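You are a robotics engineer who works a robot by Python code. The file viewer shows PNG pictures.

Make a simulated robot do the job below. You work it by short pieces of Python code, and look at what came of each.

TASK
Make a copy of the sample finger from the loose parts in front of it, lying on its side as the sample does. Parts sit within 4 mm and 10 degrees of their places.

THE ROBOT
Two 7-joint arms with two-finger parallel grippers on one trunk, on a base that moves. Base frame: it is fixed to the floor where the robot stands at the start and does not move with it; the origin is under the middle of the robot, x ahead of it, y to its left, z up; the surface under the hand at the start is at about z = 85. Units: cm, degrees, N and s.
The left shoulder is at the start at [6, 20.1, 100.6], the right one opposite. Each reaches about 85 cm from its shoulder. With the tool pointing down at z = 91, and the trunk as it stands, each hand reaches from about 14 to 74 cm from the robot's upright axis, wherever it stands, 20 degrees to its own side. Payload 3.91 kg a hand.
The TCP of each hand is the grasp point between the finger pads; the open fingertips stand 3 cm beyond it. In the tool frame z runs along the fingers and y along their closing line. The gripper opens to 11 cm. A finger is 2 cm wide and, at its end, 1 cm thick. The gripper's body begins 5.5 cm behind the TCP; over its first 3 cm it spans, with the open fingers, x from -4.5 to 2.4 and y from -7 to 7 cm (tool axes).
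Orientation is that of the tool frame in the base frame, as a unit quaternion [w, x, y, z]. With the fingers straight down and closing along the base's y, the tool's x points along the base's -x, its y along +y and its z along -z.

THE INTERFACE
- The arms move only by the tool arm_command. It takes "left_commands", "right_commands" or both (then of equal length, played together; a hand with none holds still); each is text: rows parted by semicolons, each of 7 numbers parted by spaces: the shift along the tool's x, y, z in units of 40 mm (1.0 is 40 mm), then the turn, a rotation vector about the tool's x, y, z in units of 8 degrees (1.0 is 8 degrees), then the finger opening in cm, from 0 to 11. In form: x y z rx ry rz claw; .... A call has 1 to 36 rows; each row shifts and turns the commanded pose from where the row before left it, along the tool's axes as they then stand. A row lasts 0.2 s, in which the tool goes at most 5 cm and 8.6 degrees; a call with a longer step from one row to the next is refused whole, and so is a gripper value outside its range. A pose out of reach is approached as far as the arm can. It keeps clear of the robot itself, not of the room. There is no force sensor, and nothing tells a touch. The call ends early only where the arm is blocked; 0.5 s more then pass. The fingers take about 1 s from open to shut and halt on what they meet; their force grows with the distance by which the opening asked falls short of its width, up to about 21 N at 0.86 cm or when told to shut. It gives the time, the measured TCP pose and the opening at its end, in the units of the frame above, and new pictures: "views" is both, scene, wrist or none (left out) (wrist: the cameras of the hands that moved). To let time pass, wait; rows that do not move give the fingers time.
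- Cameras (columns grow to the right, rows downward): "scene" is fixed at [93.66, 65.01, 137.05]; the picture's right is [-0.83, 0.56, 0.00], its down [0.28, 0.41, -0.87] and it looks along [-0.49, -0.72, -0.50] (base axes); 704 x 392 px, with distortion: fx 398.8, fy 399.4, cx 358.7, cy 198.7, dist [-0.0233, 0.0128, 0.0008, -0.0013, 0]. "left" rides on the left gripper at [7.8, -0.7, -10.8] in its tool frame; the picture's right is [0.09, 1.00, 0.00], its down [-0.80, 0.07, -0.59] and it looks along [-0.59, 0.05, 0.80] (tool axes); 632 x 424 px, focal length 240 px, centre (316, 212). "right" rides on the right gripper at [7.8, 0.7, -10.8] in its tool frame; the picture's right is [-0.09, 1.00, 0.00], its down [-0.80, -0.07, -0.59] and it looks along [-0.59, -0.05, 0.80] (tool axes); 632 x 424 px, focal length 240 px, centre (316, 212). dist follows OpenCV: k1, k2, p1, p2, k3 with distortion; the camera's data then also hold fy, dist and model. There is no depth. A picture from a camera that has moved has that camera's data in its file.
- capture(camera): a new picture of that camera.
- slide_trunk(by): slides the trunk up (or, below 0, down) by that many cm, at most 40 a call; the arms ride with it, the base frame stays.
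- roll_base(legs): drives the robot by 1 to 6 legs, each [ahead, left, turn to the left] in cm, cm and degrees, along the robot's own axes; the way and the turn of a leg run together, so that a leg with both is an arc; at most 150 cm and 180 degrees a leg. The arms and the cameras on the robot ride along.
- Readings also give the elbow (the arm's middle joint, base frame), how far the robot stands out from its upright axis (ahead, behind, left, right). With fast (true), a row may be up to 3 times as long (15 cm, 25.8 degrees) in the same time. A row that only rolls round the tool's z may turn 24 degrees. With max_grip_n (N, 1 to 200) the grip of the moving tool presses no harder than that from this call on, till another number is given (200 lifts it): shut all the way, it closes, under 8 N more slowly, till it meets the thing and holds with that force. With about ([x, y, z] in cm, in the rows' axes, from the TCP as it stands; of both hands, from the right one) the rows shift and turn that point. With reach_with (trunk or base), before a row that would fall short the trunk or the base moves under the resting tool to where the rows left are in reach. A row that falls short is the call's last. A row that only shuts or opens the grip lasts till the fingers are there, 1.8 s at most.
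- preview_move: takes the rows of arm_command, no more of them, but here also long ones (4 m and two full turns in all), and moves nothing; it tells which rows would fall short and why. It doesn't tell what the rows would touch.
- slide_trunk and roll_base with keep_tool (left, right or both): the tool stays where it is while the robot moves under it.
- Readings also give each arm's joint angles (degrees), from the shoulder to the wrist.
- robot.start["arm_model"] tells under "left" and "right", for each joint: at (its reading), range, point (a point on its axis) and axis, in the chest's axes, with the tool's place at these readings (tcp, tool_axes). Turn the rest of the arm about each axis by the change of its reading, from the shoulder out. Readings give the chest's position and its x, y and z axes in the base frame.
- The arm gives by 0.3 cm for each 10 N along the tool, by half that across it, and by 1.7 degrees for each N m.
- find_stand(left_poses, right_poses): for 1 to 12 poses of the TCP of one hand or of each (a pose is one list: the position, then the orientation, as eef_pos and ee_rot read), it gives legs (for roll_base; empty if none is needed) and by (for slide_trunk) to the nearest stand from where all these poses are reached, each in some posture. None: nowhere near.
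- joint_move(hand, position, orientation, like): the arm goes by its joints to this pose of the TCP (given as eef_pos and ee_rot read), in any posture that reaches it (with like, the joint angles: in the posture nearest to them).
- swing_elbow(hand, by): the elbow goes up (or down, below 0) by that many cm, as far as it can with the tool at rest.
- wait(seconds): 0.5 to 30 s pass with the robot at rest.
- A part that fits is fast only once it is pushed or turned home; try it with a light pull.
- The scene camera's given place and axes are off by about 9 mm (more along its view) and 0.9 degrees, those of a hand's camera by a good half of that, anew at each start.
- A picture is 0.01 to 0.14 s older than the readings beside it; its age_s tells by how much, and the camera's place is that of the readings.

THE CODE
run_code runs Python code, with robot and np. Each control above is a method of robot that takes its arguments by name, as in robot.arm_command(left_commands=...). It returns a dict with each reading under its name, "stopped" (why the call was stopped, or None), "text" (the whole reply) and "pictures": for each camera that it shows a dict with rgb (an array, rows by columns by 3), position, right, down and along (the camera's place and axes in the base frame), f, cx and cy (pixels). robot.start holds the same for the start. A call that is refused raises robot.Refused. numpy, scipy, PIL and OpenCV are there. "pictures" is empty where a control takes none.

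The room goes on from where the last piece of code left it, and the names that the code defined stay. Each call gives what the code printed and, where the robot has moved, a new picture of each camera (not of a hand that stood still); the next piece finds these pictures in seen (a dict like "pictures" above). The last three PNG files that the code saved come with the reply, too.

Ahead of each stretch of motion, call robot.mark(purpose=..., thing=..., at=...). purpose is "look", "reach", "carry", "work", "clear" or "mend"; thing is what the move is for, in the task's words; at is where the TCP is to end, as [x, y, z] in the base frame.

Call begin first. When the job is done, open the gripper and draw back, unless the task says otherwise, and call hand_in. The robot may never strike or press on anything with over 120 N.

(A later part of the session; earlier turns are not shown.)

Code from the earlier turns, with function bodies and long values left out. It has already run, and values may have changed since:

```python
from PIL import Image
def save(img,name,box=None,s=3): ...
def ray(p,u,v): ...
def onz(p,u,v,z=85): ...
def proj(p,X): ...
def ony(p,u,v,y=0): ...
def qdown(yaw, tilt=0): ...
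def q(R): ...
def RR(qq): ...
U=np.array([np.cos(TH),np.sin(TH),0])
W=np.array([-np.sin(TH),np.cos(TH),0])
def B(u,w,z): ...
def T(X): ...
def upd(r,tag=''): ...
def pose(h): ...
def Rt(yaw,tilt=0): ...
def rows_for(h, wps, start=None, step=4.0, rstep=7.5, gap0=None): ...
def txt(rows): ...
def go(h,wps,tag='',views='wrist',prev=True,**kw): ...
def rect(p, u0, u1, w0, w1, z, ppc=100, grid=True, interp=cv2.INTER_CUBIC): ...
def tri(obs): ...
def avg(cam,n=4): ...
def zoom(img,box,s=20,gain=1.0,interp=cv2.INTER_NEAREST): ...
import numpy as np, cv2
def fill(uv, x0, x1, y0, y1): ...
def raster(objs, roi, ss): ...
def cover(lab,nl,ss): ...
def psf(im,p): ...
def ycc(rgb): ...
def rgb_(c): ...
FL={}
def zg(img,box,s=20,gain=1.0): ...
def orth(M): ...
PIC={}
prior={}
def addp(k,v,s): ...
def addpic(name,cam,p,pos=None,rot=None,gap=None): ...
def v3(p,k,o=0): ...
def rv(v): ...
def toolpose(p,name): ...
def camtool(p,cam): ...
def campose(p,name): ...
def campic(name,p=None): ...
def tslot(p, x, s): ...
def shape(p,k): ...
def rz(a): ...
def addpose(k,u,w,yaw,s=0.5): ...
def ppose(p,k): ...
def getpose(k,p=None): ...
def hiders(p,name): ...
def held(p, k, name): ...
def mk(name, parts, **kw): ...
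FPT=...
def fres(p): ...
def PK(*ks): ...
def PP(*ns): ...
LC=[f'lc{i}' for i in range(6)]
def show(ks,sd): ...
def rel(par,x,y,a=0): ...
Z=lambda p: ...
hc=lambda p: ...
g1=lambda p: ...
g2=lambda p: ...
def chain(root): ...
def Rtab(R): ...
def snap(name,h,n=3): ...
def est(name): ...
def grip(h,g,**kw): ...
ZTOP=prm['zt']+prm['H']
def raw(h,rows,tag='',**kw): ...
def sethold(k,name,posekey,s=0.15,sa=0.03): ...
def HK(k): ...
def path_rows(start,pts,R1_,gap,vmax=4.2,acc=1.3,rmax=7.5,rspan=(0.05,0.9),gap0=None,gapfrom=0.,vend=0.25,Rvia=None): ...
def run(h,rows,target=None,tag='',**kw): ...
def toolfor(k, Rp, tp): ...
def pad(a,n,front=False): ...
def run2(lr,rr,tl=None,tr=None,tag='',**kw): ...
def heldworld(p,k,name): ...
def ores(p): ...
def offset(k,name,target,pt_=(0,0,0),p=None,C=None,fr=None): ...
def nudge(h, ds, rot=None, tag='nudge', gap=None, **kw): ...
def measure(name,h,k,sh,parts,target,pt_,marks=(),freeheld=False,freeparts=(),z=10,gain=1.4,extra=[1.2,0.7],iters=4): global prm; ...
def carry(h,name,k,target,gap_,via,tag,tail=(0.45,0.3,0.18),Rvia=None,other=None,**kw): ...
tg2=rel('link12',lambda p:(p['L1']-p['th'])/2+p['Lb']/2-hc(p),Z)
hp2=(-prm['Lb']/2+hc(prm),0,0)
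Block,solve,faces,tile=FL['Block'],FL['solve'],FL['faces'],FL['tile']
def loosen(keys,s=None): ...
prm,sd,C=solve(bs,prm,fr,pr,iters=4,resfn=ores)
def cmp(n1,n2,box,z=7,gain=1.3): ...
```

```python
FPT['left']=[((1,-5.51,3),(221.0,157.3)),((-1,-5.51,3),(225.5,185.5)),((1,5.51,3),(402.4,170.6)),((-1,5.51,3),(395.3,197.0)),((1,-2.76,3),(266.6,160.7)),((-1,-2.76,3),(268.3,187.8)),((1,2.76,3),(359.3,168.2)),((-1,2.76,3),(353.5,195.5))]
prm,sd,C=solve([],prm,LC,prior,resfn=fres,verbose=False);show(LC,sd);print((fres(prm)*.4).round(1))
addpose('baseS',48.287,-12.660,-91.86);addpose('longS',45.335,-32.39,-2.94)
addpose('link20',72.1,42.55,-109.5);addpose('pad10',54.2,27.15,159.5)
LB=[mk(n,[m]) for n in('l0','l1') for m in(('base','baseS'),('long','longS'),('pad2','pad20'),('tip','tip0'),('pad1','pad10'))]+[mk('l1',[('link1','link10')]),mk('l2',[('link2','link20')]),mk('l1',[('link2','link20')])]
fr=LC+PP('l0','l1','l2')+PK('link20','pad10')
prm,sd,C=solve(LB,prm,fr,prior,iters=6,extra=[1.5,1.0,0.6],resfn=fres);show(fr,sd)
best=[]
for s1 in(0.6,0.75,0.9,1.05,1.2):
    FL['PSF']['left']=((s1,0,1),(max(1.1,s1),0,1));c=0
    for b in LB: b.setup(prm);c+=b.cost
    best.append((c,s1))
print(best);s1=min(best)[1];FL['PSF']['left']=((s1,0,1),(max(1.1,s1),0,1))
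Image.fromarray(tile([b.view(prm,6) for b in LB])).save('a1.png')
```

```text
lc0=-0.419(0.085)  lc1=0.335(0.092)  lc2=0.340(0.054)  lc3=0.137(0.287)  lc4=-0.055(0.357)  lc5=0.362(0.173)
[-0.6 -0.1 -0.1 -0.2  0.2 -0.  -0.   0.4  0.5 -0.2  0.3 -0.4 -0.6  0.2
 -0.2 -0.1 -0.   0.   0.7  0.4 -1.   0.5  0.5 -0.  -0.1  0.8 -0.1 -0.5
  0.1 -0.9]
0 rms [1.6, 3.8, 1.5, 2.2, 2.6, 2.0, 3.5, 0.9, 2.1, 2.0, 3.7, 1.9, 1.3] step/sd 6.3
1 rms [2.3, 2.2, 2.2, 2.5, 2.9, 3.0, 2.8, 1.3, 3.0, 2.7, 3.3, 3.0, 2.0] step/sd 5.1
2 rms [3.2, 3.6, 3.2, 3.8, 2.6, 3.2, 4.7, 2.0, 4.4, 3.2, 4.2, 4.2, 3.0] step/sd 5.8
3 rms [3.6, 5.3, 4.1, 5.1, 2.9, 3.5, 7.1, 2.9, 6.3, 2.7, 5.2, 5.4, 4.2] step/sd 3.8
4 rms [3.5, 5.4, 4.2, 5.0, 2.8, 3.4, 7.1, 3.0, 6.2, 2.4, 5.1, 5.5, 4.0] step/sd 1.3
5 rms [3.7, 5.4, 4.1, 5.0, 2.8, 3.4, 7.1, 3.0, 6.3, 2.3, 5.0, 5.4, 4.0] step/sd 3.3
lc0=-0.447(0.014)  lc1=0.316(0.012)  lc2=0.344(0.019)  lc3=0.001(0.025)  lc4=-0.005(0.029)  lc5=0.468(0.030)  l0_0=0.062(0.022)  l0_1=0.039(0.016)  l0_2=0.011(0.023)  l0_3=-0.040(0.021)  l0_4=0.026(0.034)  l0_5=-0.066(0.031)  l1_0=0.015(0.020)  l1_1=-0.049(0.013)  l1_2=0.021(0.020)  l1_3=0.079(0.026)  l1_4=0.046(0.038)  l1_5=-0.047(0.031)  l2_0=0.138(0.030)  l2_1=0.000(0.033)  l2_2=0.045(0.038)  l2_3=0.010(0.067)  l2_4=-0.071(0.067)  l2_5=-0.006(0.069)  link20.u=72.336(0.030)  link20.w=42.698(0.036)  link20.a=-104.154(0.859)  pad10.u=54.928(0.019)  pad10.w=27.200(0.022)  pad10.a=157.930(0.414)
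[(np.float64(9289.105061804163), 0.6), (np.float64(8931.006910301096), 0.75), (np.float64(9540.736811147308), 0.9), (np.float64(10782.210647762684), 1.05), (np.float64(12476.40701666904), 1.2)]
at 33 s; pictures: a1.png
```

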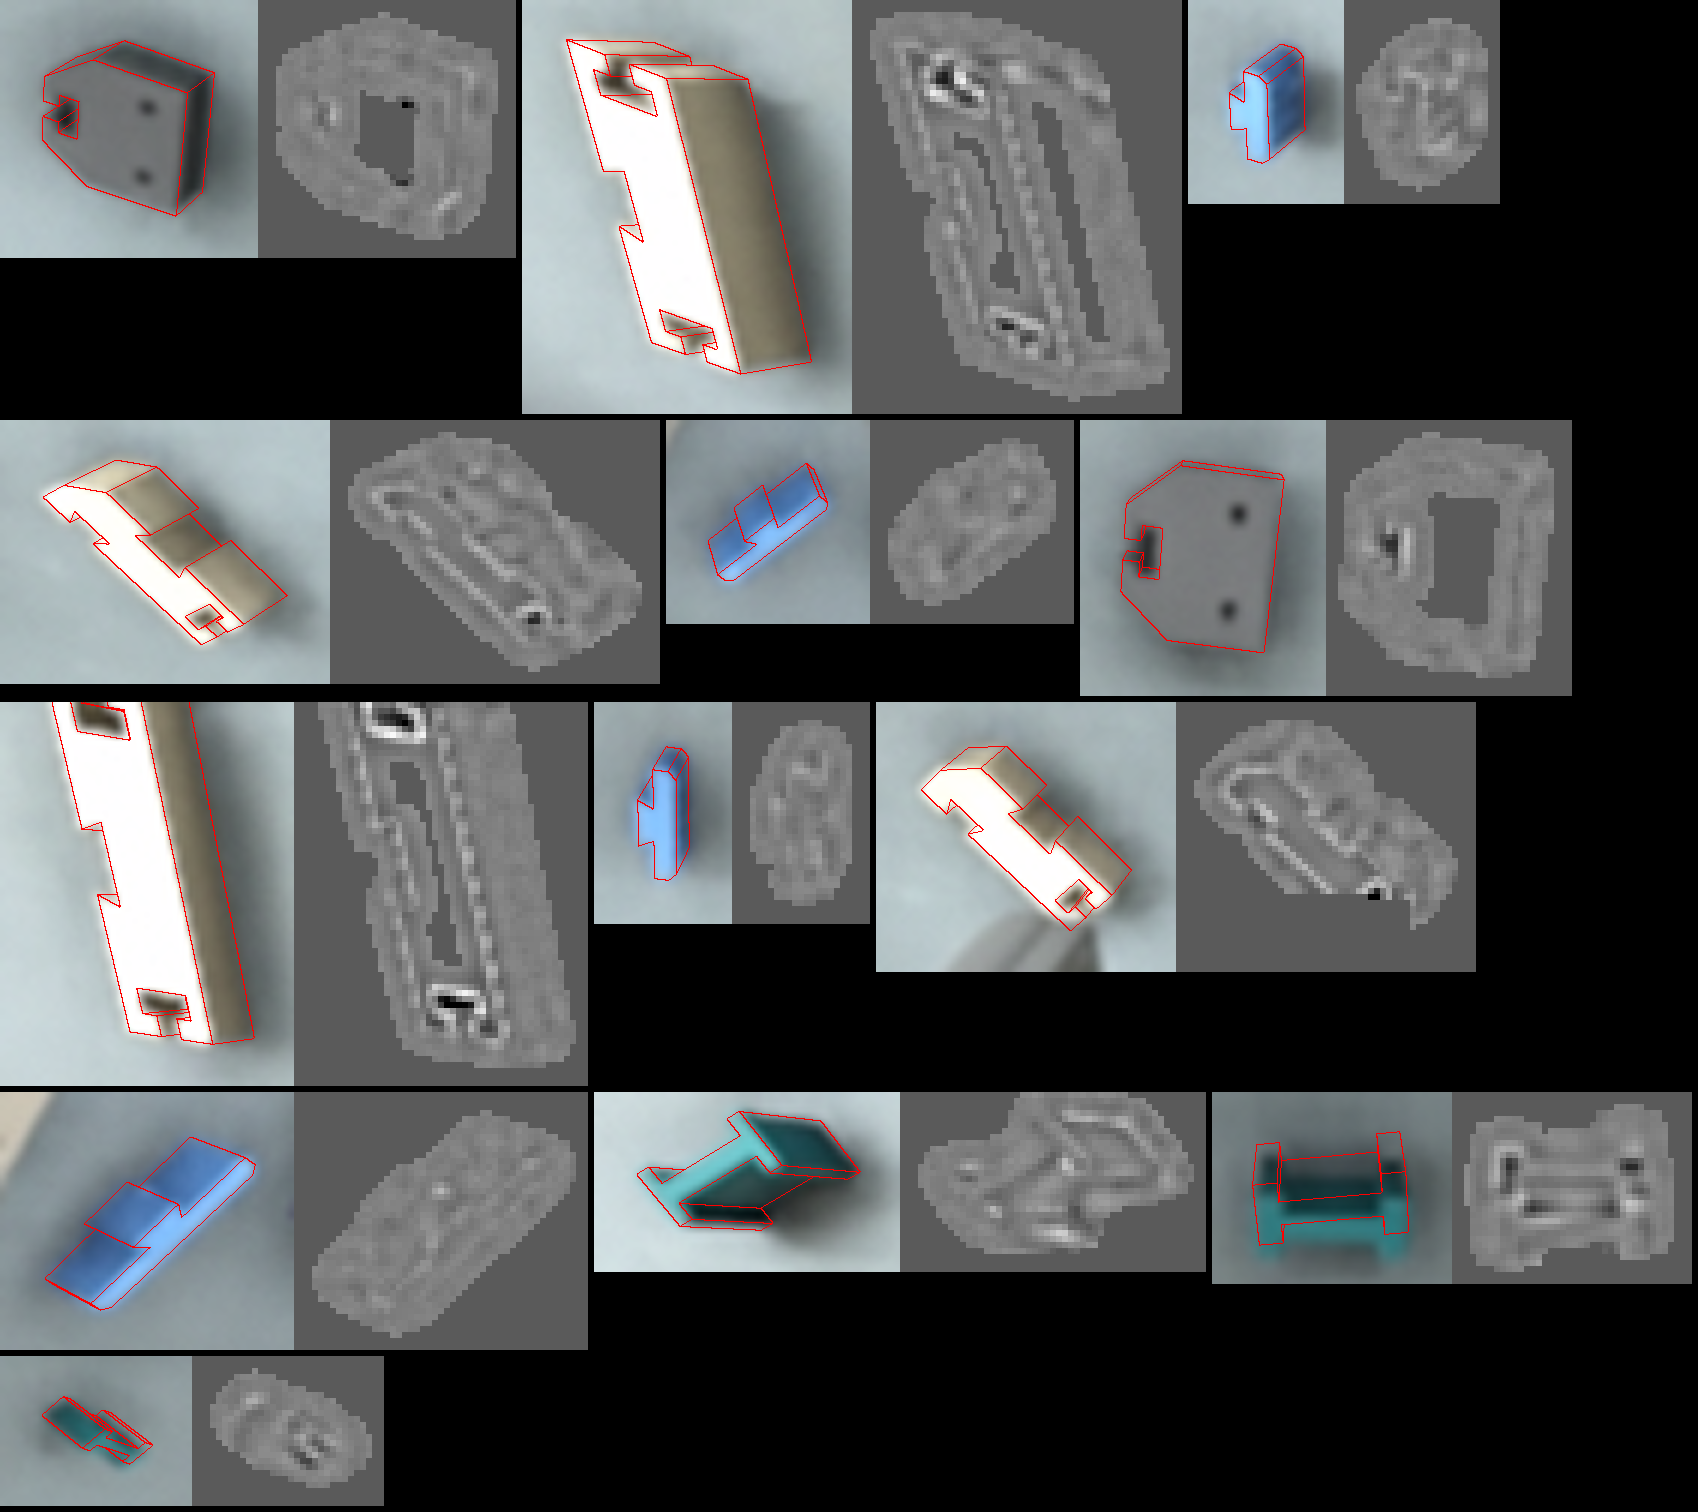

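```python
for i in range(6): prm[f'l2_{i}']=0
X=T(onz(campic('l2'),320.5,141.5,ZTOP));print(X)
addpose('link20',X[0],X[1],-109.5)
prm,sd,C=solve(LB[-2:],prm,PP('l2')+PK('link20'),prior,iters=5,extra=[1.0,0.6],verbose=False);show(PP('l2')+PK('link20'),sd)
Image.fromarray(tile([b.view(prm,12,1.4) for b in LB[-2:]])).save('a1.png')
```

```text
[72.35252511 42.70161347 86.88464166]
l2_0=0.011(0.025)  l2_1=0.061(0.029)  l2_2=0.025(0.036)  l2_3=0.047(0.065)  l2_4=0.017(0.064)  l2_5=0.007(0.069)  link20.u=72.477(0.022)  link20.w=42.687(0.029)  link20.a=-110.858(0.501)
at 33 s; pictures: a1.png
```

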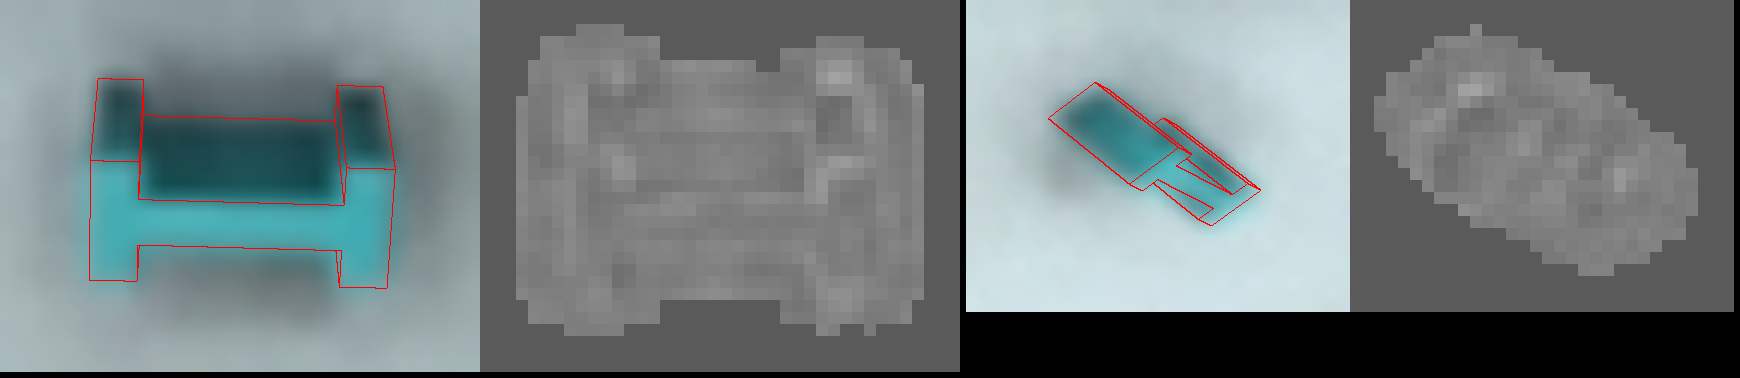

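```python
R,t=heldworld(prm,'k2','r20');addpose('long2',t[0],t[1],np.degrees(np.arctan2(R[1,0],R[0,0])))
Rp,tp=ppose(prm,'tip0');gp=tp+Rp@[1.25,0,0];a=getpose('tip0')[2]
tr=(B(gp[0],gp[1],ZTOP+1.8),Rt(a));st=est('r20')
rr=path_rows(st,[st[0]+[0,0,2.6],st[0]+[0,0,4.5]+3*U-2.5*W,tr[0]+[0,0,4.0]-2.5*U+1.5*W,tr[0]+[0,0,2.2],tr[0]],tr[1],3.8,vend=0.35,rspan=(0.13,0.88))
u,w,a=getpose('link20');tl=(B(u,w,ZTOP+2.4),Rt(a+90));sl=est('l2')
lr=path_rows(sl,[tl[0]+[0,0,3.0],tl[0]],tl[1],3.7,vend=0.25,vmax=1.5,acc=0.8)
n=max(len(lr),len(rr));print(len(lr),len(rr))
t=robot.preview_move(left_commands=txt(pad(lr,n)),right_commands=txt(pad(rr,n)))['text'];print(t)
if 'every row' in t:
    robot.mark(purpose='clear',thing='long bone',at=list(st[0]))
    grip('right',3.8)
    snap('r21','right')
    robot.mark(purpose='reach',thing='short link and tip bone',at=list(tl[0]))
    r=run2(lr,rr,tl,tr,'to tip/link2')
    snap('r22','right');snap('l3','left')
def intool(name,k):
    R,t=toolpose(prm,name);Rp,tp=ppose(prm,k);Rr=R.T@Rp
    print(k,'in tool',(R.T@(tp-t)).round(3),'yaw',np.degrees(np.arctan2(Rr[1,0],Rr[0,0])).round(2),'tilt',np.degrees(Rr[:2,2]).round(2))
b1=mk('r22',[('tip','tip0')]);b2=mk('l3',[('link2','link20')])
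prm,sd,C=solve([b1,b2],prm,PP('r22','l3'),prior,iters=4,extra=[1.2,.7],verbose=False);show(PP('r22','l3'),sd)
intool('r22','tip0');intool('l3','link20')
Image.fromarray(tile([b1.view(prm,7,1.0),b2.view(prm,10,1.4)])).save('a1.png')
```

```text
8 13
every row is in reach
grip t 33.6 None gap 3.75 pos [ 48.32 -15.53  88.23]
left to tip/link2 rows 13 t 36.5 stop None gap 3.7 pos [72.4  42.64 89.43] err [-0.08 -0.04  0.15] rot [ 0.01  0.11 -0.38] j [21.1, 53.0, -12.5, 39.9, -7.9, 78.2, -48.3]
right to tip/link2 rows 13 t 36.5 stop None gap 3.75 pos [ 61.57 -26.43  88.64] err [-0.21 -0.03 -0.04] rot [ 0.15 -0.05 -0.01] j [-23.5, 34.7, -24.6, 99.1, -8.1, 49.8, 146.9]
r22_0=0.112(0.003)  r22_1=-0.034(0.002)  r22_2=0.060(0.007)  r22_3=0.164(0.039)  r22_4=-0.082(0.042)  r22_5=-0.173(0.024)  l3_0=0.029(0.017)  l3_1=0.061(0.009)  l3_2=0.013(0.031)  l3_3=0.011(0.067)  l3_4=0.000(0.067)  l3_5=-0.005(0.068)
tip0 in tool [1.38  0.044 3.796] yaw 179.74 tilt [ 0.27 -0.17]
link20 in tool [-0.083  0.021  4.413] yaw -90.35 tilt [0.09 0.03]
at 37 s; pictures: scene, right, left, a1.png
```

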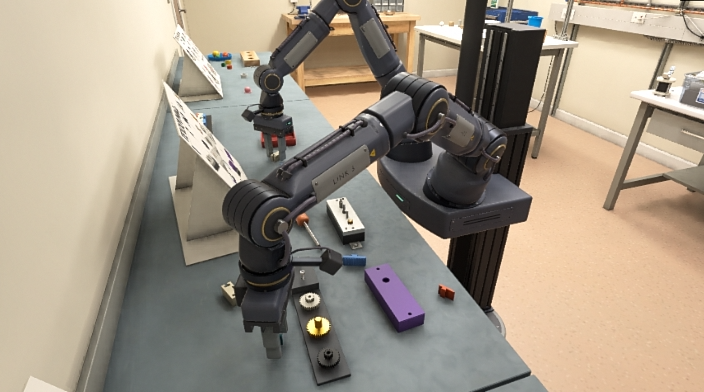

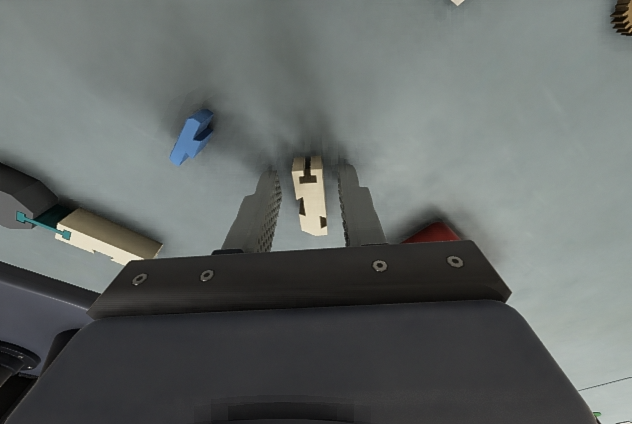

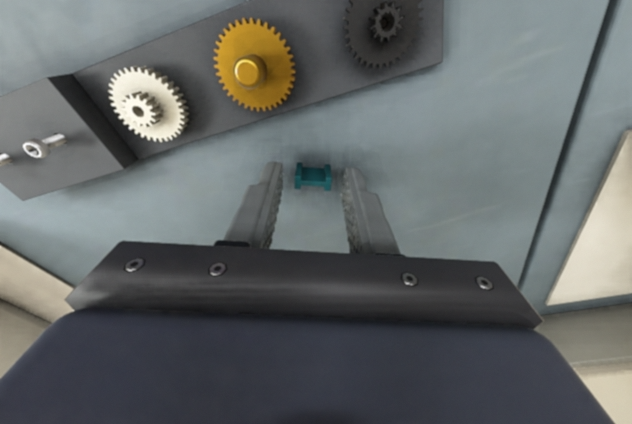

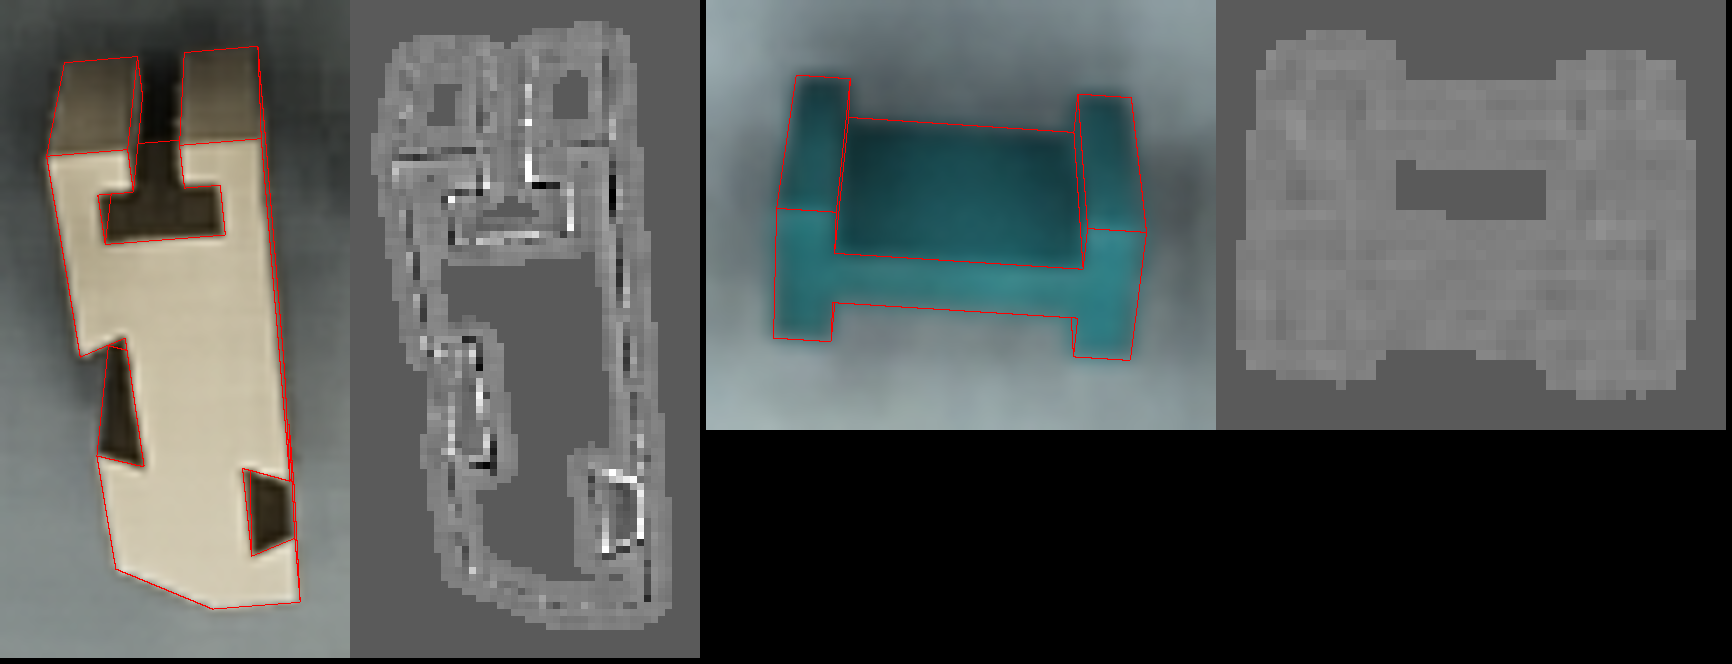

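```python
r=run2([[0,0,0.1/4,0,0,0,3.7],[0,0,0,0,0,0,0]],[[0,0,0,0,0,0,3.8],[0,0,0,0,0,0,0]],tag='close')
snap('r23','right');snap('l4','left')
addpose('tip1',*getpose('tip0'));addpose('link21',*getpose('link20'))
ASM=[('base','base1'),('link1','link12'),('long','long2')]
bs=[mk('r21',ASM),mk('r21',[('pad2','pad20')]),mk('r22',[('tip','tip0')]),mk('r22',[('pad2','pad20')]),mk('r22',ASM),mk('r23',[('tip','tip1')]),mk('r23',[('pad2','pad20')]),mk('r23',ASM)]
shp=['Lt','xt','t1','t2','t3','xn','nm','nf','nd','dm','df','dd','pm','pf','pd','pt','P2']
fr=PP('r21','r22','r23')+PK('tip0','tip1','base1','link12','long2','pad20')+shp
pr=loosen(PK('tip0','pad20'),0.03);pr.update({k:(prm[k],0.04) for k in shp});pr.update({k:(prm[k],0.1) for k in PK('base1','link12','long2')})
prm,sd,C=solve(bs,prm,fr,pr,iters=5,extra=[1.0,0.6]);show(fr,sd)
sethold('k4','r23','tip1');intool('r23','tip1')
b2=mk('l4',[('link2','link21')]);fr=PP('l4')+PK('link21')
prm,sd,C=solve([b2],prm,fr,prior,iters=5,extra=[1.0,0.6],verbose=False);show(fr,sd)
sethold('k3','l4','link21');intool('l4','link21')
Image.fromarray(tile([bs[5].view(prm,6,1.0),b2.view(prm,10,1.4),bs[6].view(prm,6,1.0)])).save('a1.png')
```

```text
left close rows 2 t 37.4 stop None gap 2.2 pos [72.45 42.65 89.23] j [21.1, 53.3, -12.5, 39.6, -7.9, 78.3, -48.3]
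right close rows 2 t 37.4 stop None gap 1.74 pos [ 61.53 -26.42  88.68] j [-23.6, 34.6, -24.7, 99.1, -8.1, 49.9, 147.0]
0 rms [3.2, 2.2, 2.2, 2.2, 3.2, 11.5, 3.5, 4.8] step/sd 5.6
1 rms [3.4, 3.0, 3.8, 2.3, 2.6, 15.5, 3.5, 4.2] step/sd 4.2
2 rms [6.9, 5.3, 8.0, 4.0, 5.1, 20.0, 4.7, 4.9] step/sd 2.9
3 rms [6.9, 5.3, 7.7, 3.9, 4.9, 19.8, 4.3, 4.7] step/sd 3.5
4 rms [6.9, 5.3, 7.6, 3.9, 4.8, 19.7, 4.2, 4.7] step/sd 4.8
r21_0=-0.048(0.003)  r21_1=0.020(0.002)  r21_2=0.006(0.003)  r21_3=-0.073(0.033)  r21_4=0.227(0.020)  r21_5=-0.057(0.015)  r22_0=0.165(0.005)  r22_1=-0.035(0.004)  r22_2=0.098(0.005)  r22_3=-0.029(0.012)  r22_4=-0.013(0.017)  r22_5=0.007(0.011)  r23_0=0.122(0.006)  r23_1=-0.026(0.004)  r23_2=-0.006(0.006)  r23_3=0.007(0.012)  r23_4=0.129(0.019)  r23_5=0.013(0.012)  tip0.u=62.743(0.005)  tip0.w=-25.576(0.004)  tip0.a=-138.200(0.029)  tip1.u=62.730(0.006)  tip1.w=-25.554(0.006)  tip1.a=-136.706(0.070)  base1.u=48.296(0.003)  base1.w=-12.621(0.003)  base1.a=-92.158(0.047)  link12.u=48.262(0.003)  link12.w=-13.305(0.003)  link12.a=-90.859(0.088)  long2.u=48.185(0.003)  long2.w=-17.112(0.003)  long2.a=-92.135(0.025)  pad20.u=60.059(0.004)  pad20.w=-19.491(0.004)  pad20.a=177.459(0.064)  Lt=5.225(0.008)  xt=2.613(0.002)  t1=4.614(0.010)  t2=0.017(0.017)  t3=5.207(0.013)  xn=4.020(0.003)  nm=0.688(0.008)  nf=1.119(0.008)  nd=0.447(0.003)  dm=1.152(0.006)  df=1.495(0.006)  dd=0.435(0.001)  pm=0.902(0.009)  pf=1.393(0.011)  pd=0.432(0.003)  pt=0.603(0.003)  P2=3.201(0.005)
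tip1 in tool [1.421 0.084 3.765] yaw 178.13 tilt [-0.03 -0.18]
l4_0=0.000(0.040)  l4_1=0.000(0.040)  l4_2=0.004(0.036)  l4_3=0.002(0.068)  l4_4=0.006(0.068)  l4_5=0.000(0.069)  link21.u=72.436(0.045)  link21.w=42.614(0.042)  link21.a=-110.744(0.559)
link21 in tool [-3.000e-02  3.000e-03  4.283e+00] yaw -90.43 tilt [ 0.18 -0.08]
at 37 s; pictures: scene, right, left, a1.png
```

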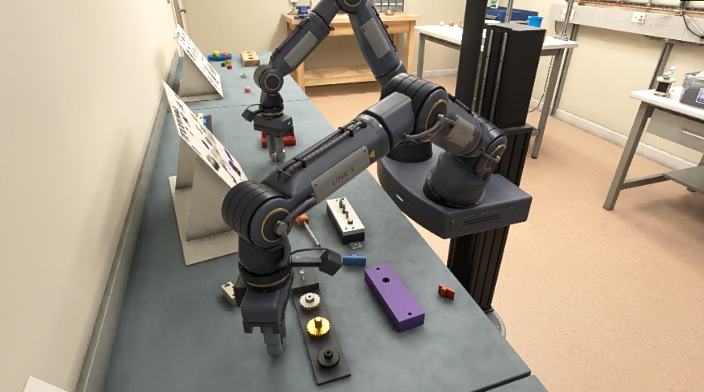

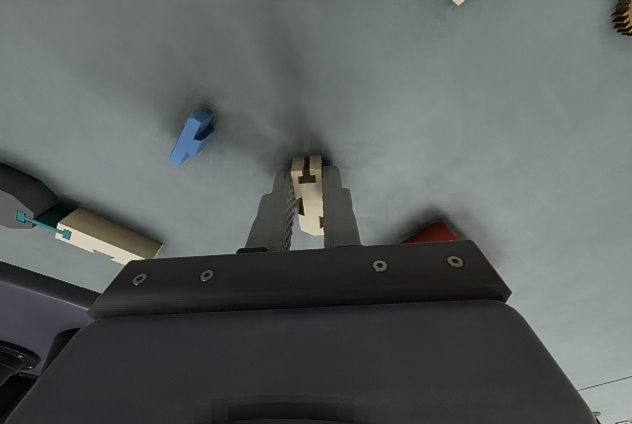

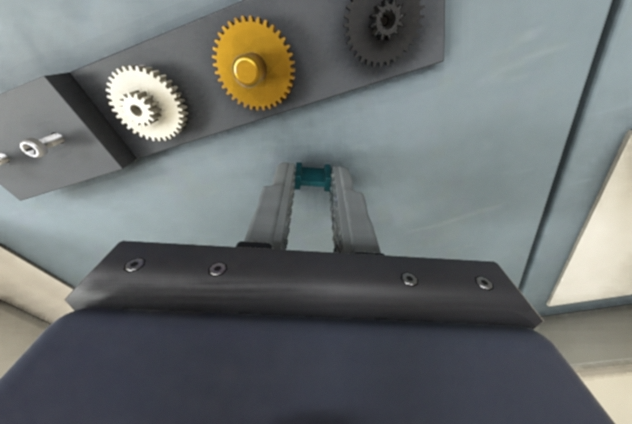

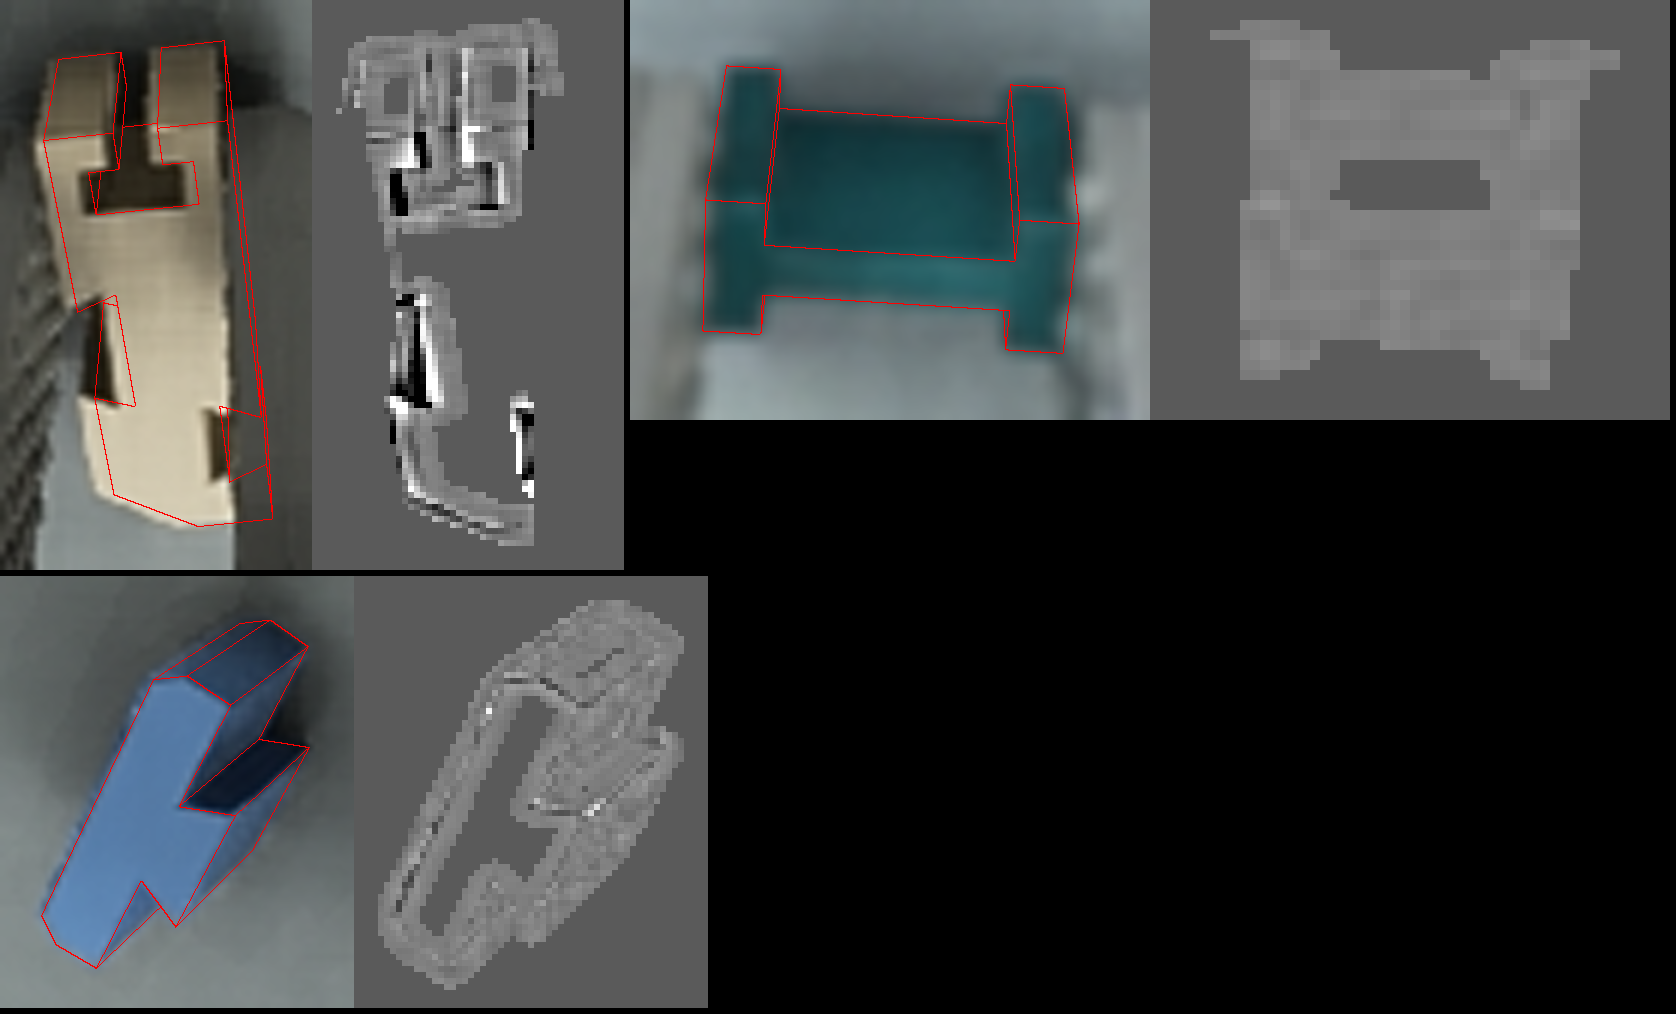

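```python
def initheld(key,name,xyz,yaw):
    R,t=toolpose(prm,name);X=t+R@np.array(xyz,float);d=R@np.array([np.cos(np.radians(yaw)),np.sin(np.radians(yaw)),0])
    addpose(key,X[0],X[1],np.degrees(np.arctan2(d[1],d[0])))
initheld('tip1','r23',(1.4,0,3.77),180)
b=mk('r23',[('tip','tip1')])
prm,sd,C=solve([b],prm,PK('tip1'),prior,iters=4,verbose=False);intool('r23','tip1')
fr=PP('r21','r22','r23')+PK('tip0','tip1','base1','link12','long2','pad20')+shp
pr=loosen(PK('tip0','pad20'),0.03);pr.update({k:(prm[k],0.04) for k in shp});pr.update({k:(prm[k],0.1) for k in PK('base1','link12','long2')})
prm,sd,C=solve(bs,prm,fr,pr,iters=4);show(fr,sd)
sethold('k4','r23','tip1');intool('r23','tip1')
Image.fromarray(tile([bs[5].view(prm,7,1.0),bs[2].view(prm,7,1.0),bs[0].view(prm,4,1.0)])).save('a1.png')
```

```text
tip1 in tool [ 1.418 -0.017  3.765] yaw 179.59 tilt [-0.03 -0.18]
0 rms [6.9, 5.3, 7.5, 3.9, 4.7, 7.3, 4.1, 4.6] step/sd 1.6
1 rms [7.0, 5.2, 7.4, 3.9, 4.7, 7.3, 4.1, 4.5] step/sd 1.7
2 rms [7.0, 5.2, 7.4, 3.9, 4.7, 7.2, 4.0, 4.4] step/sd 2.0
3 rms [7.0, 5.2, 7.3, 3.9, 4.7, 7.2, 4.0, 4.5] step/sd 1.0
r21_0=-0.055(0.003)  r21_1=0.014(0.002)  r21_2=0.008(0.003)  r21_3=-0.059(0.033)  r21_4=0.238(0.019)  r21_5=-0.070(0.015)  r22_0=0.167(0.006)  r22_1=-0.041(0.004)  r22_2=0.111(0.005)  r22_3=-0.060(0.012)  r22_4=-0.022(0.018)  r22_5=0.024(0.012)  r23_0=0.133(0.006)  r23_1=-0.029(0.004)  r23_2=0.003(0.005)  r23_3=-0.066(0.012)  r23_4=0.192(0.018)  r23_5=0.042(0.012)  tip0.u=62.738(0.005)  tip0.w=-25.587(0.005)  tip0.a=-138.212(0.027)  tip1.u=62.665(0.005)  tip1.w=-25.486(0.005)  tip1.a=-138.103(0.038)  base1.u=48.288(0.003)  base1.w=-12.630(0.003)  base1.a=-92.212(0.048)  link12.u=48.252(0.003)  link12.w=-13.309(0.003)  link12.a=-90.846(0.092)  long2.u=48.174(0.003)  long2.w=-17.120(0.003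)  long2.a=-92.157(0.025)  pad20.u=60.051(0.004)  pad20.w=-19.495(0.004)  pad20.a=177.491(0.064)  Lt=5.234(0.008)  xt=2.614(0.002)  t1=4.609(0.007)  t2=0.014(0.014)  t3=5.207(0.012)  xn=4.024(0.002)  nm=0.688(0.008)  nf=1.123(0.007)  nd=0.450(0.003)  dm=1.135(0.006)  df=1.512(0.005)  dd=0.435(0.001)  pm=0.900(0.010)  pf=1.410(0.011)  pd=0.434(0.003)  pt=0.600(0.003)  P2=3.204(0.005)
tip1 in tool [ 1.417 -0.02   3.772] yaw 179.55 tilt [-0.12 -0.17]
at 37 s; pictures: a1.png
```

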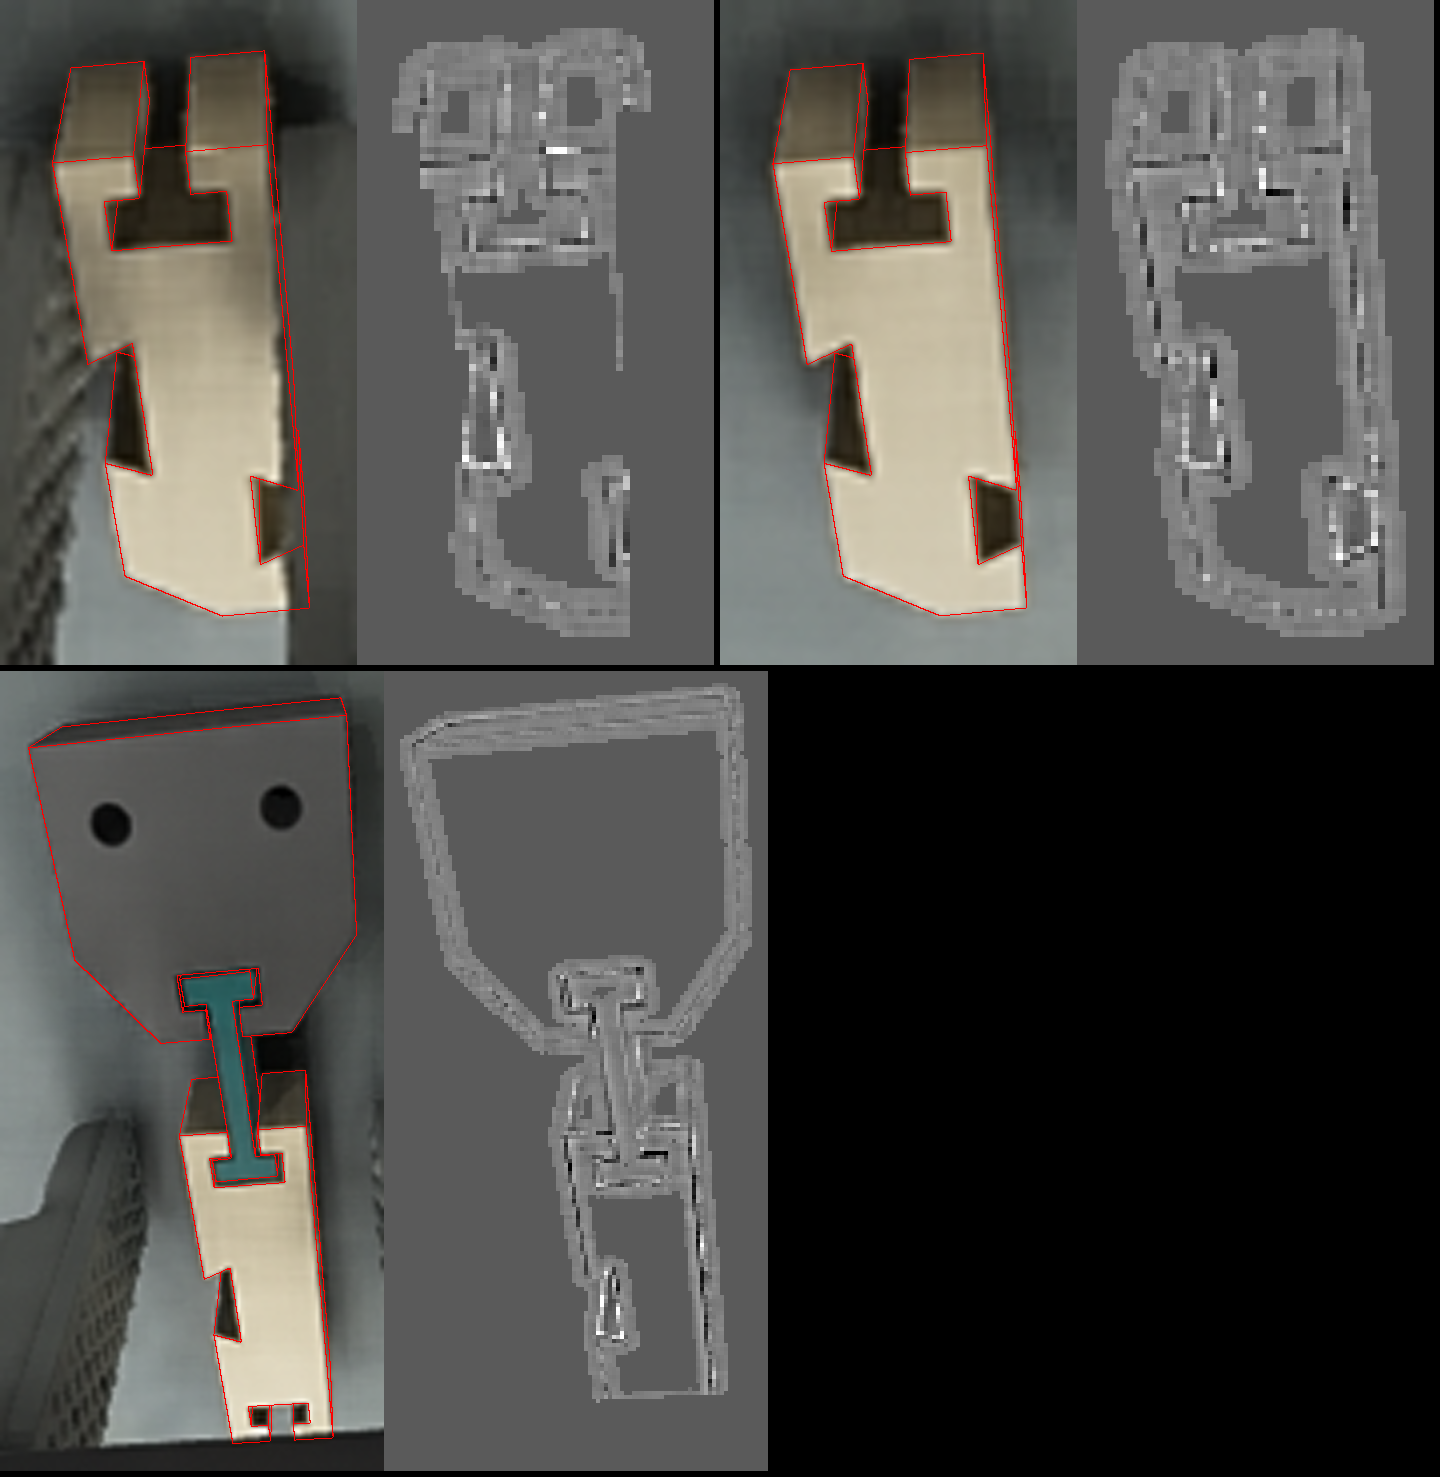

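```python
tg3=rel('long2',lambda p:p['Lb']/2+g2(p)/2,Z);hp3=(-(prm['L2']-prm['th'])/2,0,0)
lr,tl=carry('left','l4','k3',tg3,0.7,lambda a,b:[a+[0,0,3.0]-0.3*U,a+[0,0,8.5]-4*U-8*W,B(55,0,99),b+[0,0,3.2]+5*W+1*U,b+[0,0,1.0]+0.5*W],'',vmax=4.6,acc=1.5)
st=est('r23');tr=(B(50,-43,95.5),Rt(-92))
rr=path_rows(st,[st[0]+[0,0,2.5],st[0]+[0,0,6]-3*U-4*W,tr[0]],tr[1],0,vend=0.5,rspan=(0.1,1))
robot.mark(purpose='carry',thing='short link',at=list(tl[0]-[0,0,1.8]))
r=run2(lr,rr,tl,tr,'carry link2')
if r:
    snap('l5','left');snap('r24','right')
    o=measure('l5','left','k3','link2',ASM,tg3,hp3,z=5,gain=1.0,extra=[2,1.2,0.7],iters=6)
```

```text
left carry link2 rows 24 t 43.3 stop None gap 2.18 pos [ 48.16 -20.55  91.61] err [ 0.13 -0.03 -0.25] rot [ 0.17 -0.06  0.31] j [-54.3, 46.8, -4.5, 92.6, -11.2, 56.9, 55.6]
right carry link2 rows 24 t 43.3 stop None gap 1.73 pos [ 49.91 -42.93  95.27] err [-0.09  0.07 -0.23] rot [ 0.29 -0.38 -0.43] j [-8.4, 5.7, -27.3, 111.8, -19.1, 57.5, 83.5]
l5_0=-0.007(0.007)  l5_1=-0.082(0.004)  l5_2=-0.079(0.009)  l5_3=0.105(0.033)  l5_4=0.031(0.059)  l5_5=-0.050(0.027)
rms [3.2]
offset u w z | rot [ 0.17  -0.086  2.313  0.29  -0.135  0.299] sd [0.005 0.003 0.009 0.033 0.059 0.027]
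at 43 s; pictures: scene, right, left
```

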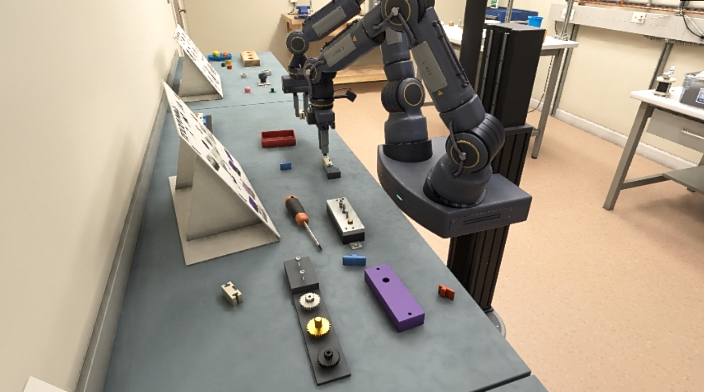

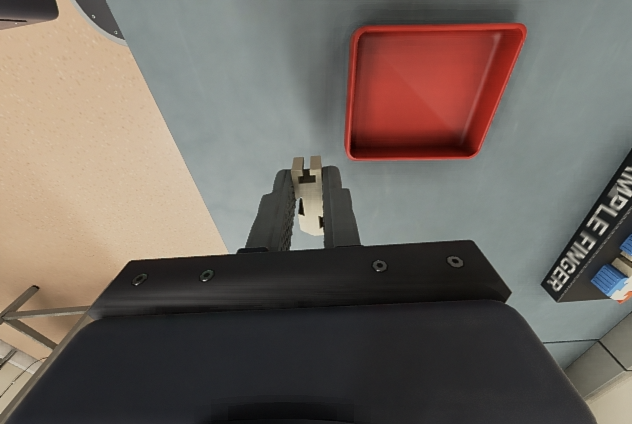

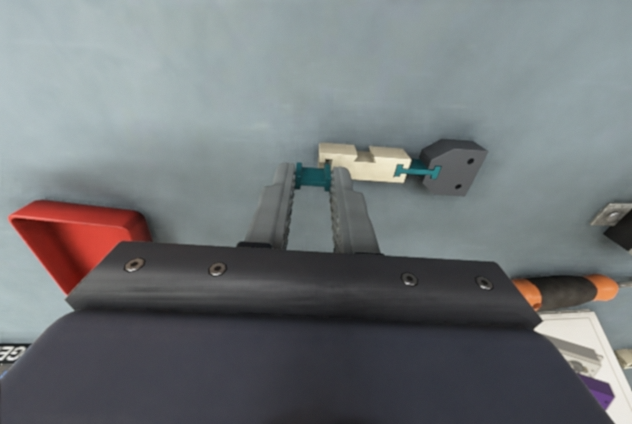

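```python
def vview(b,z=8,gain=1.0,name='a1.png'):
    b.setup(prm);w=b.roi[2]-b.roi[0];h=b.roi[3]-b.roi[1]
    if w>h:
        z=int(min(z,1900/w,950/h));v=np.vstack(np.hsplit(b.view(prm,z,gain),2))
    else:
        z=int(min(z,950/w,1500/h));v=b.view(prm,z,gain)
    Image.fromarray(v).save(name)
def measure(name,h,k,sh,parts,target,pt_,marks=(),freeheld=False,freeparts=(),z=8,gain=1.1,extra=[1.0,0.6],iters=5,ps=0.1):
    global prm
    if name not in PIC: snap(name,h)
    bs=[mk(name,list(parts)+[(sh,k)],ss=4)]+[mk(name,[m]) for m in marks]
    prm,sd,C=solve(bs,prm,PP(name),prior,iters=3,extra=extra,verbose=False)
    fr=PP(name)+(HK(k) if freeheld else [])+PK(*freeparts)
    pr=dict(prior)
    for f in fr[6:]: pr[f]=(prm[f],0.02 if f[-2:] in('h0','h1','h2') else 0.006 if '.h' in f else 0.03 if f.endswith('.a') else ps)
    prm,sd,C=solve(bs,prm,fr,pr,iters=iters-2,verbose=False);show(fr,sd);print('rms',[round(b.rms[0],1) for b in bs],'tool',toolpose(prm,name)[1].round(3))
    o=offset(k,name,target,pt_,C=C,fr=fr)
    vview(bs[0],z,gain)
    return o
o=measure('l5','left','k3','link2',ASM,tg3,hp3,freeheld=True,freeparts=['long2','link12'],ps=0.03,extra=[])
```

```text
l5_0=0.017(0.008)  l5_1=-0.047(0.008)  l5_2=-0.102(0.008)  l5_3=0.112(0.030)  l5_4=0.074(0.053)  l5_5=-0.071(0.037)  k3.h0=-0.009(0.010)  k3.h1=0.007(0.008)  k3.h2=-0.001(0.017)  k3.h3=0.078(0.273)  k3.h4=-0.248(0.227)  k3.h5=0.015(0.274)  long2.u=48.185(0.006)  long2.w=-17.089(0.006)  long2.a=-92.199(0.059)  link12.u=48.320(0.006)  link12.w=-13.305(0.011)  link12.a=-91.457(0.288)
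rms [2.8] tool [ 48.22  -20.592  91.518]
offset u w z | rot [ 0.192 -0.076  2.291  0.208 -0.337  0.306] sd [0.012 0.009 0.019 0.275 0.233 0.278]
at 43 s; pictures: a1.png
```

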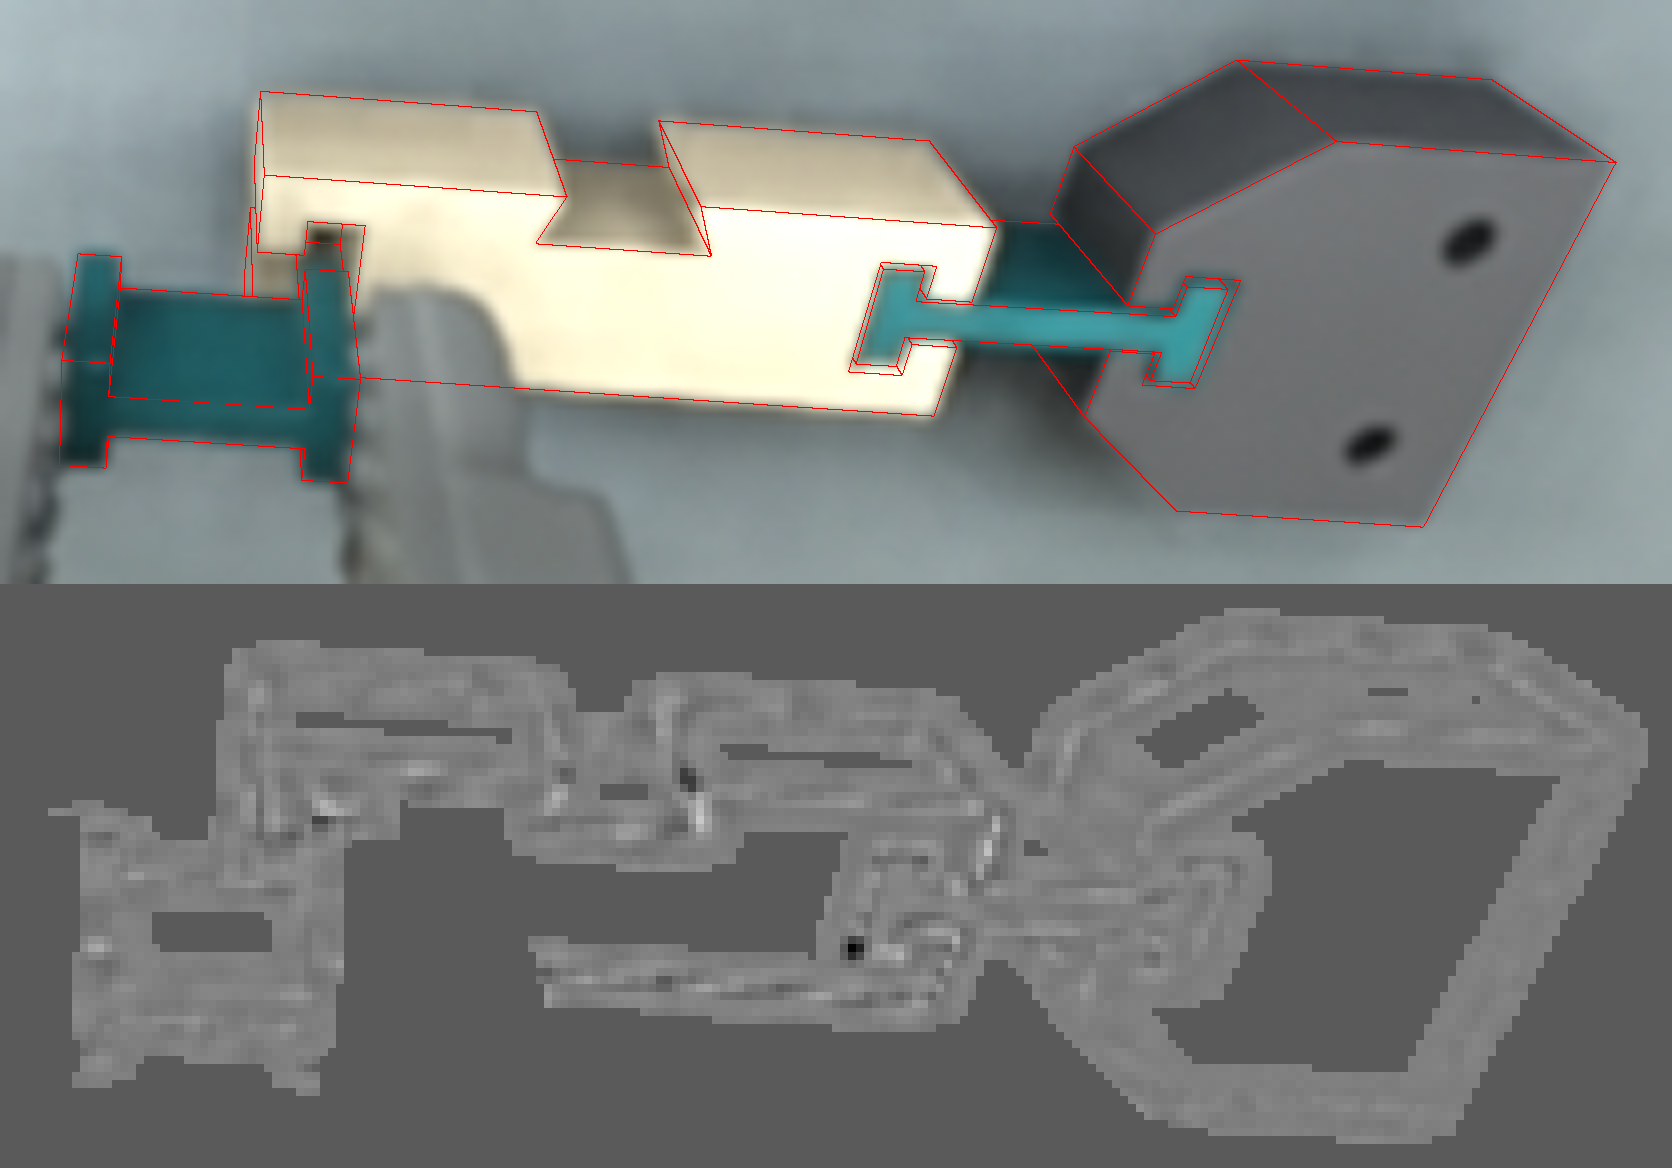

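```python
nudge('left',[(-0.14,0.05,-0.08),(0,0,-0.1),(0,0,0)])
o=measure('l6','left','k3','link2',ASM,tg3,hp3)
```

```text
nudge rows 3 t 44.2 stop None gap 2.18 pos [ 48.03 -20.41  91.26] err [ 0.01  0.09 -0.17] rot [ 0.01 -0.11 -0.  ] j [-54.4, 46.7, -4.5, 93.3, -11.2, 56.3, 55.8]
l6_0=-0.080(0.006)  l6_1=-0.070(0.005)  l6_2=-0.044(0.010)  l6_3=0.050(0.032)  l6_4=0.099(0.055)  l6_5=-0.013(0.029)
rms [2.6] tool [ 48.027 -20.442  91.266]
offset u w z | rot [-2.000e-03  7.000e-02  2.038e+00  1.580e-01 -3.230e-01  3.730e-01] sd [0.005 0.004 0.01  0.032 0.055 0.029]
at 44 s; pictures: scene, a1.png
```

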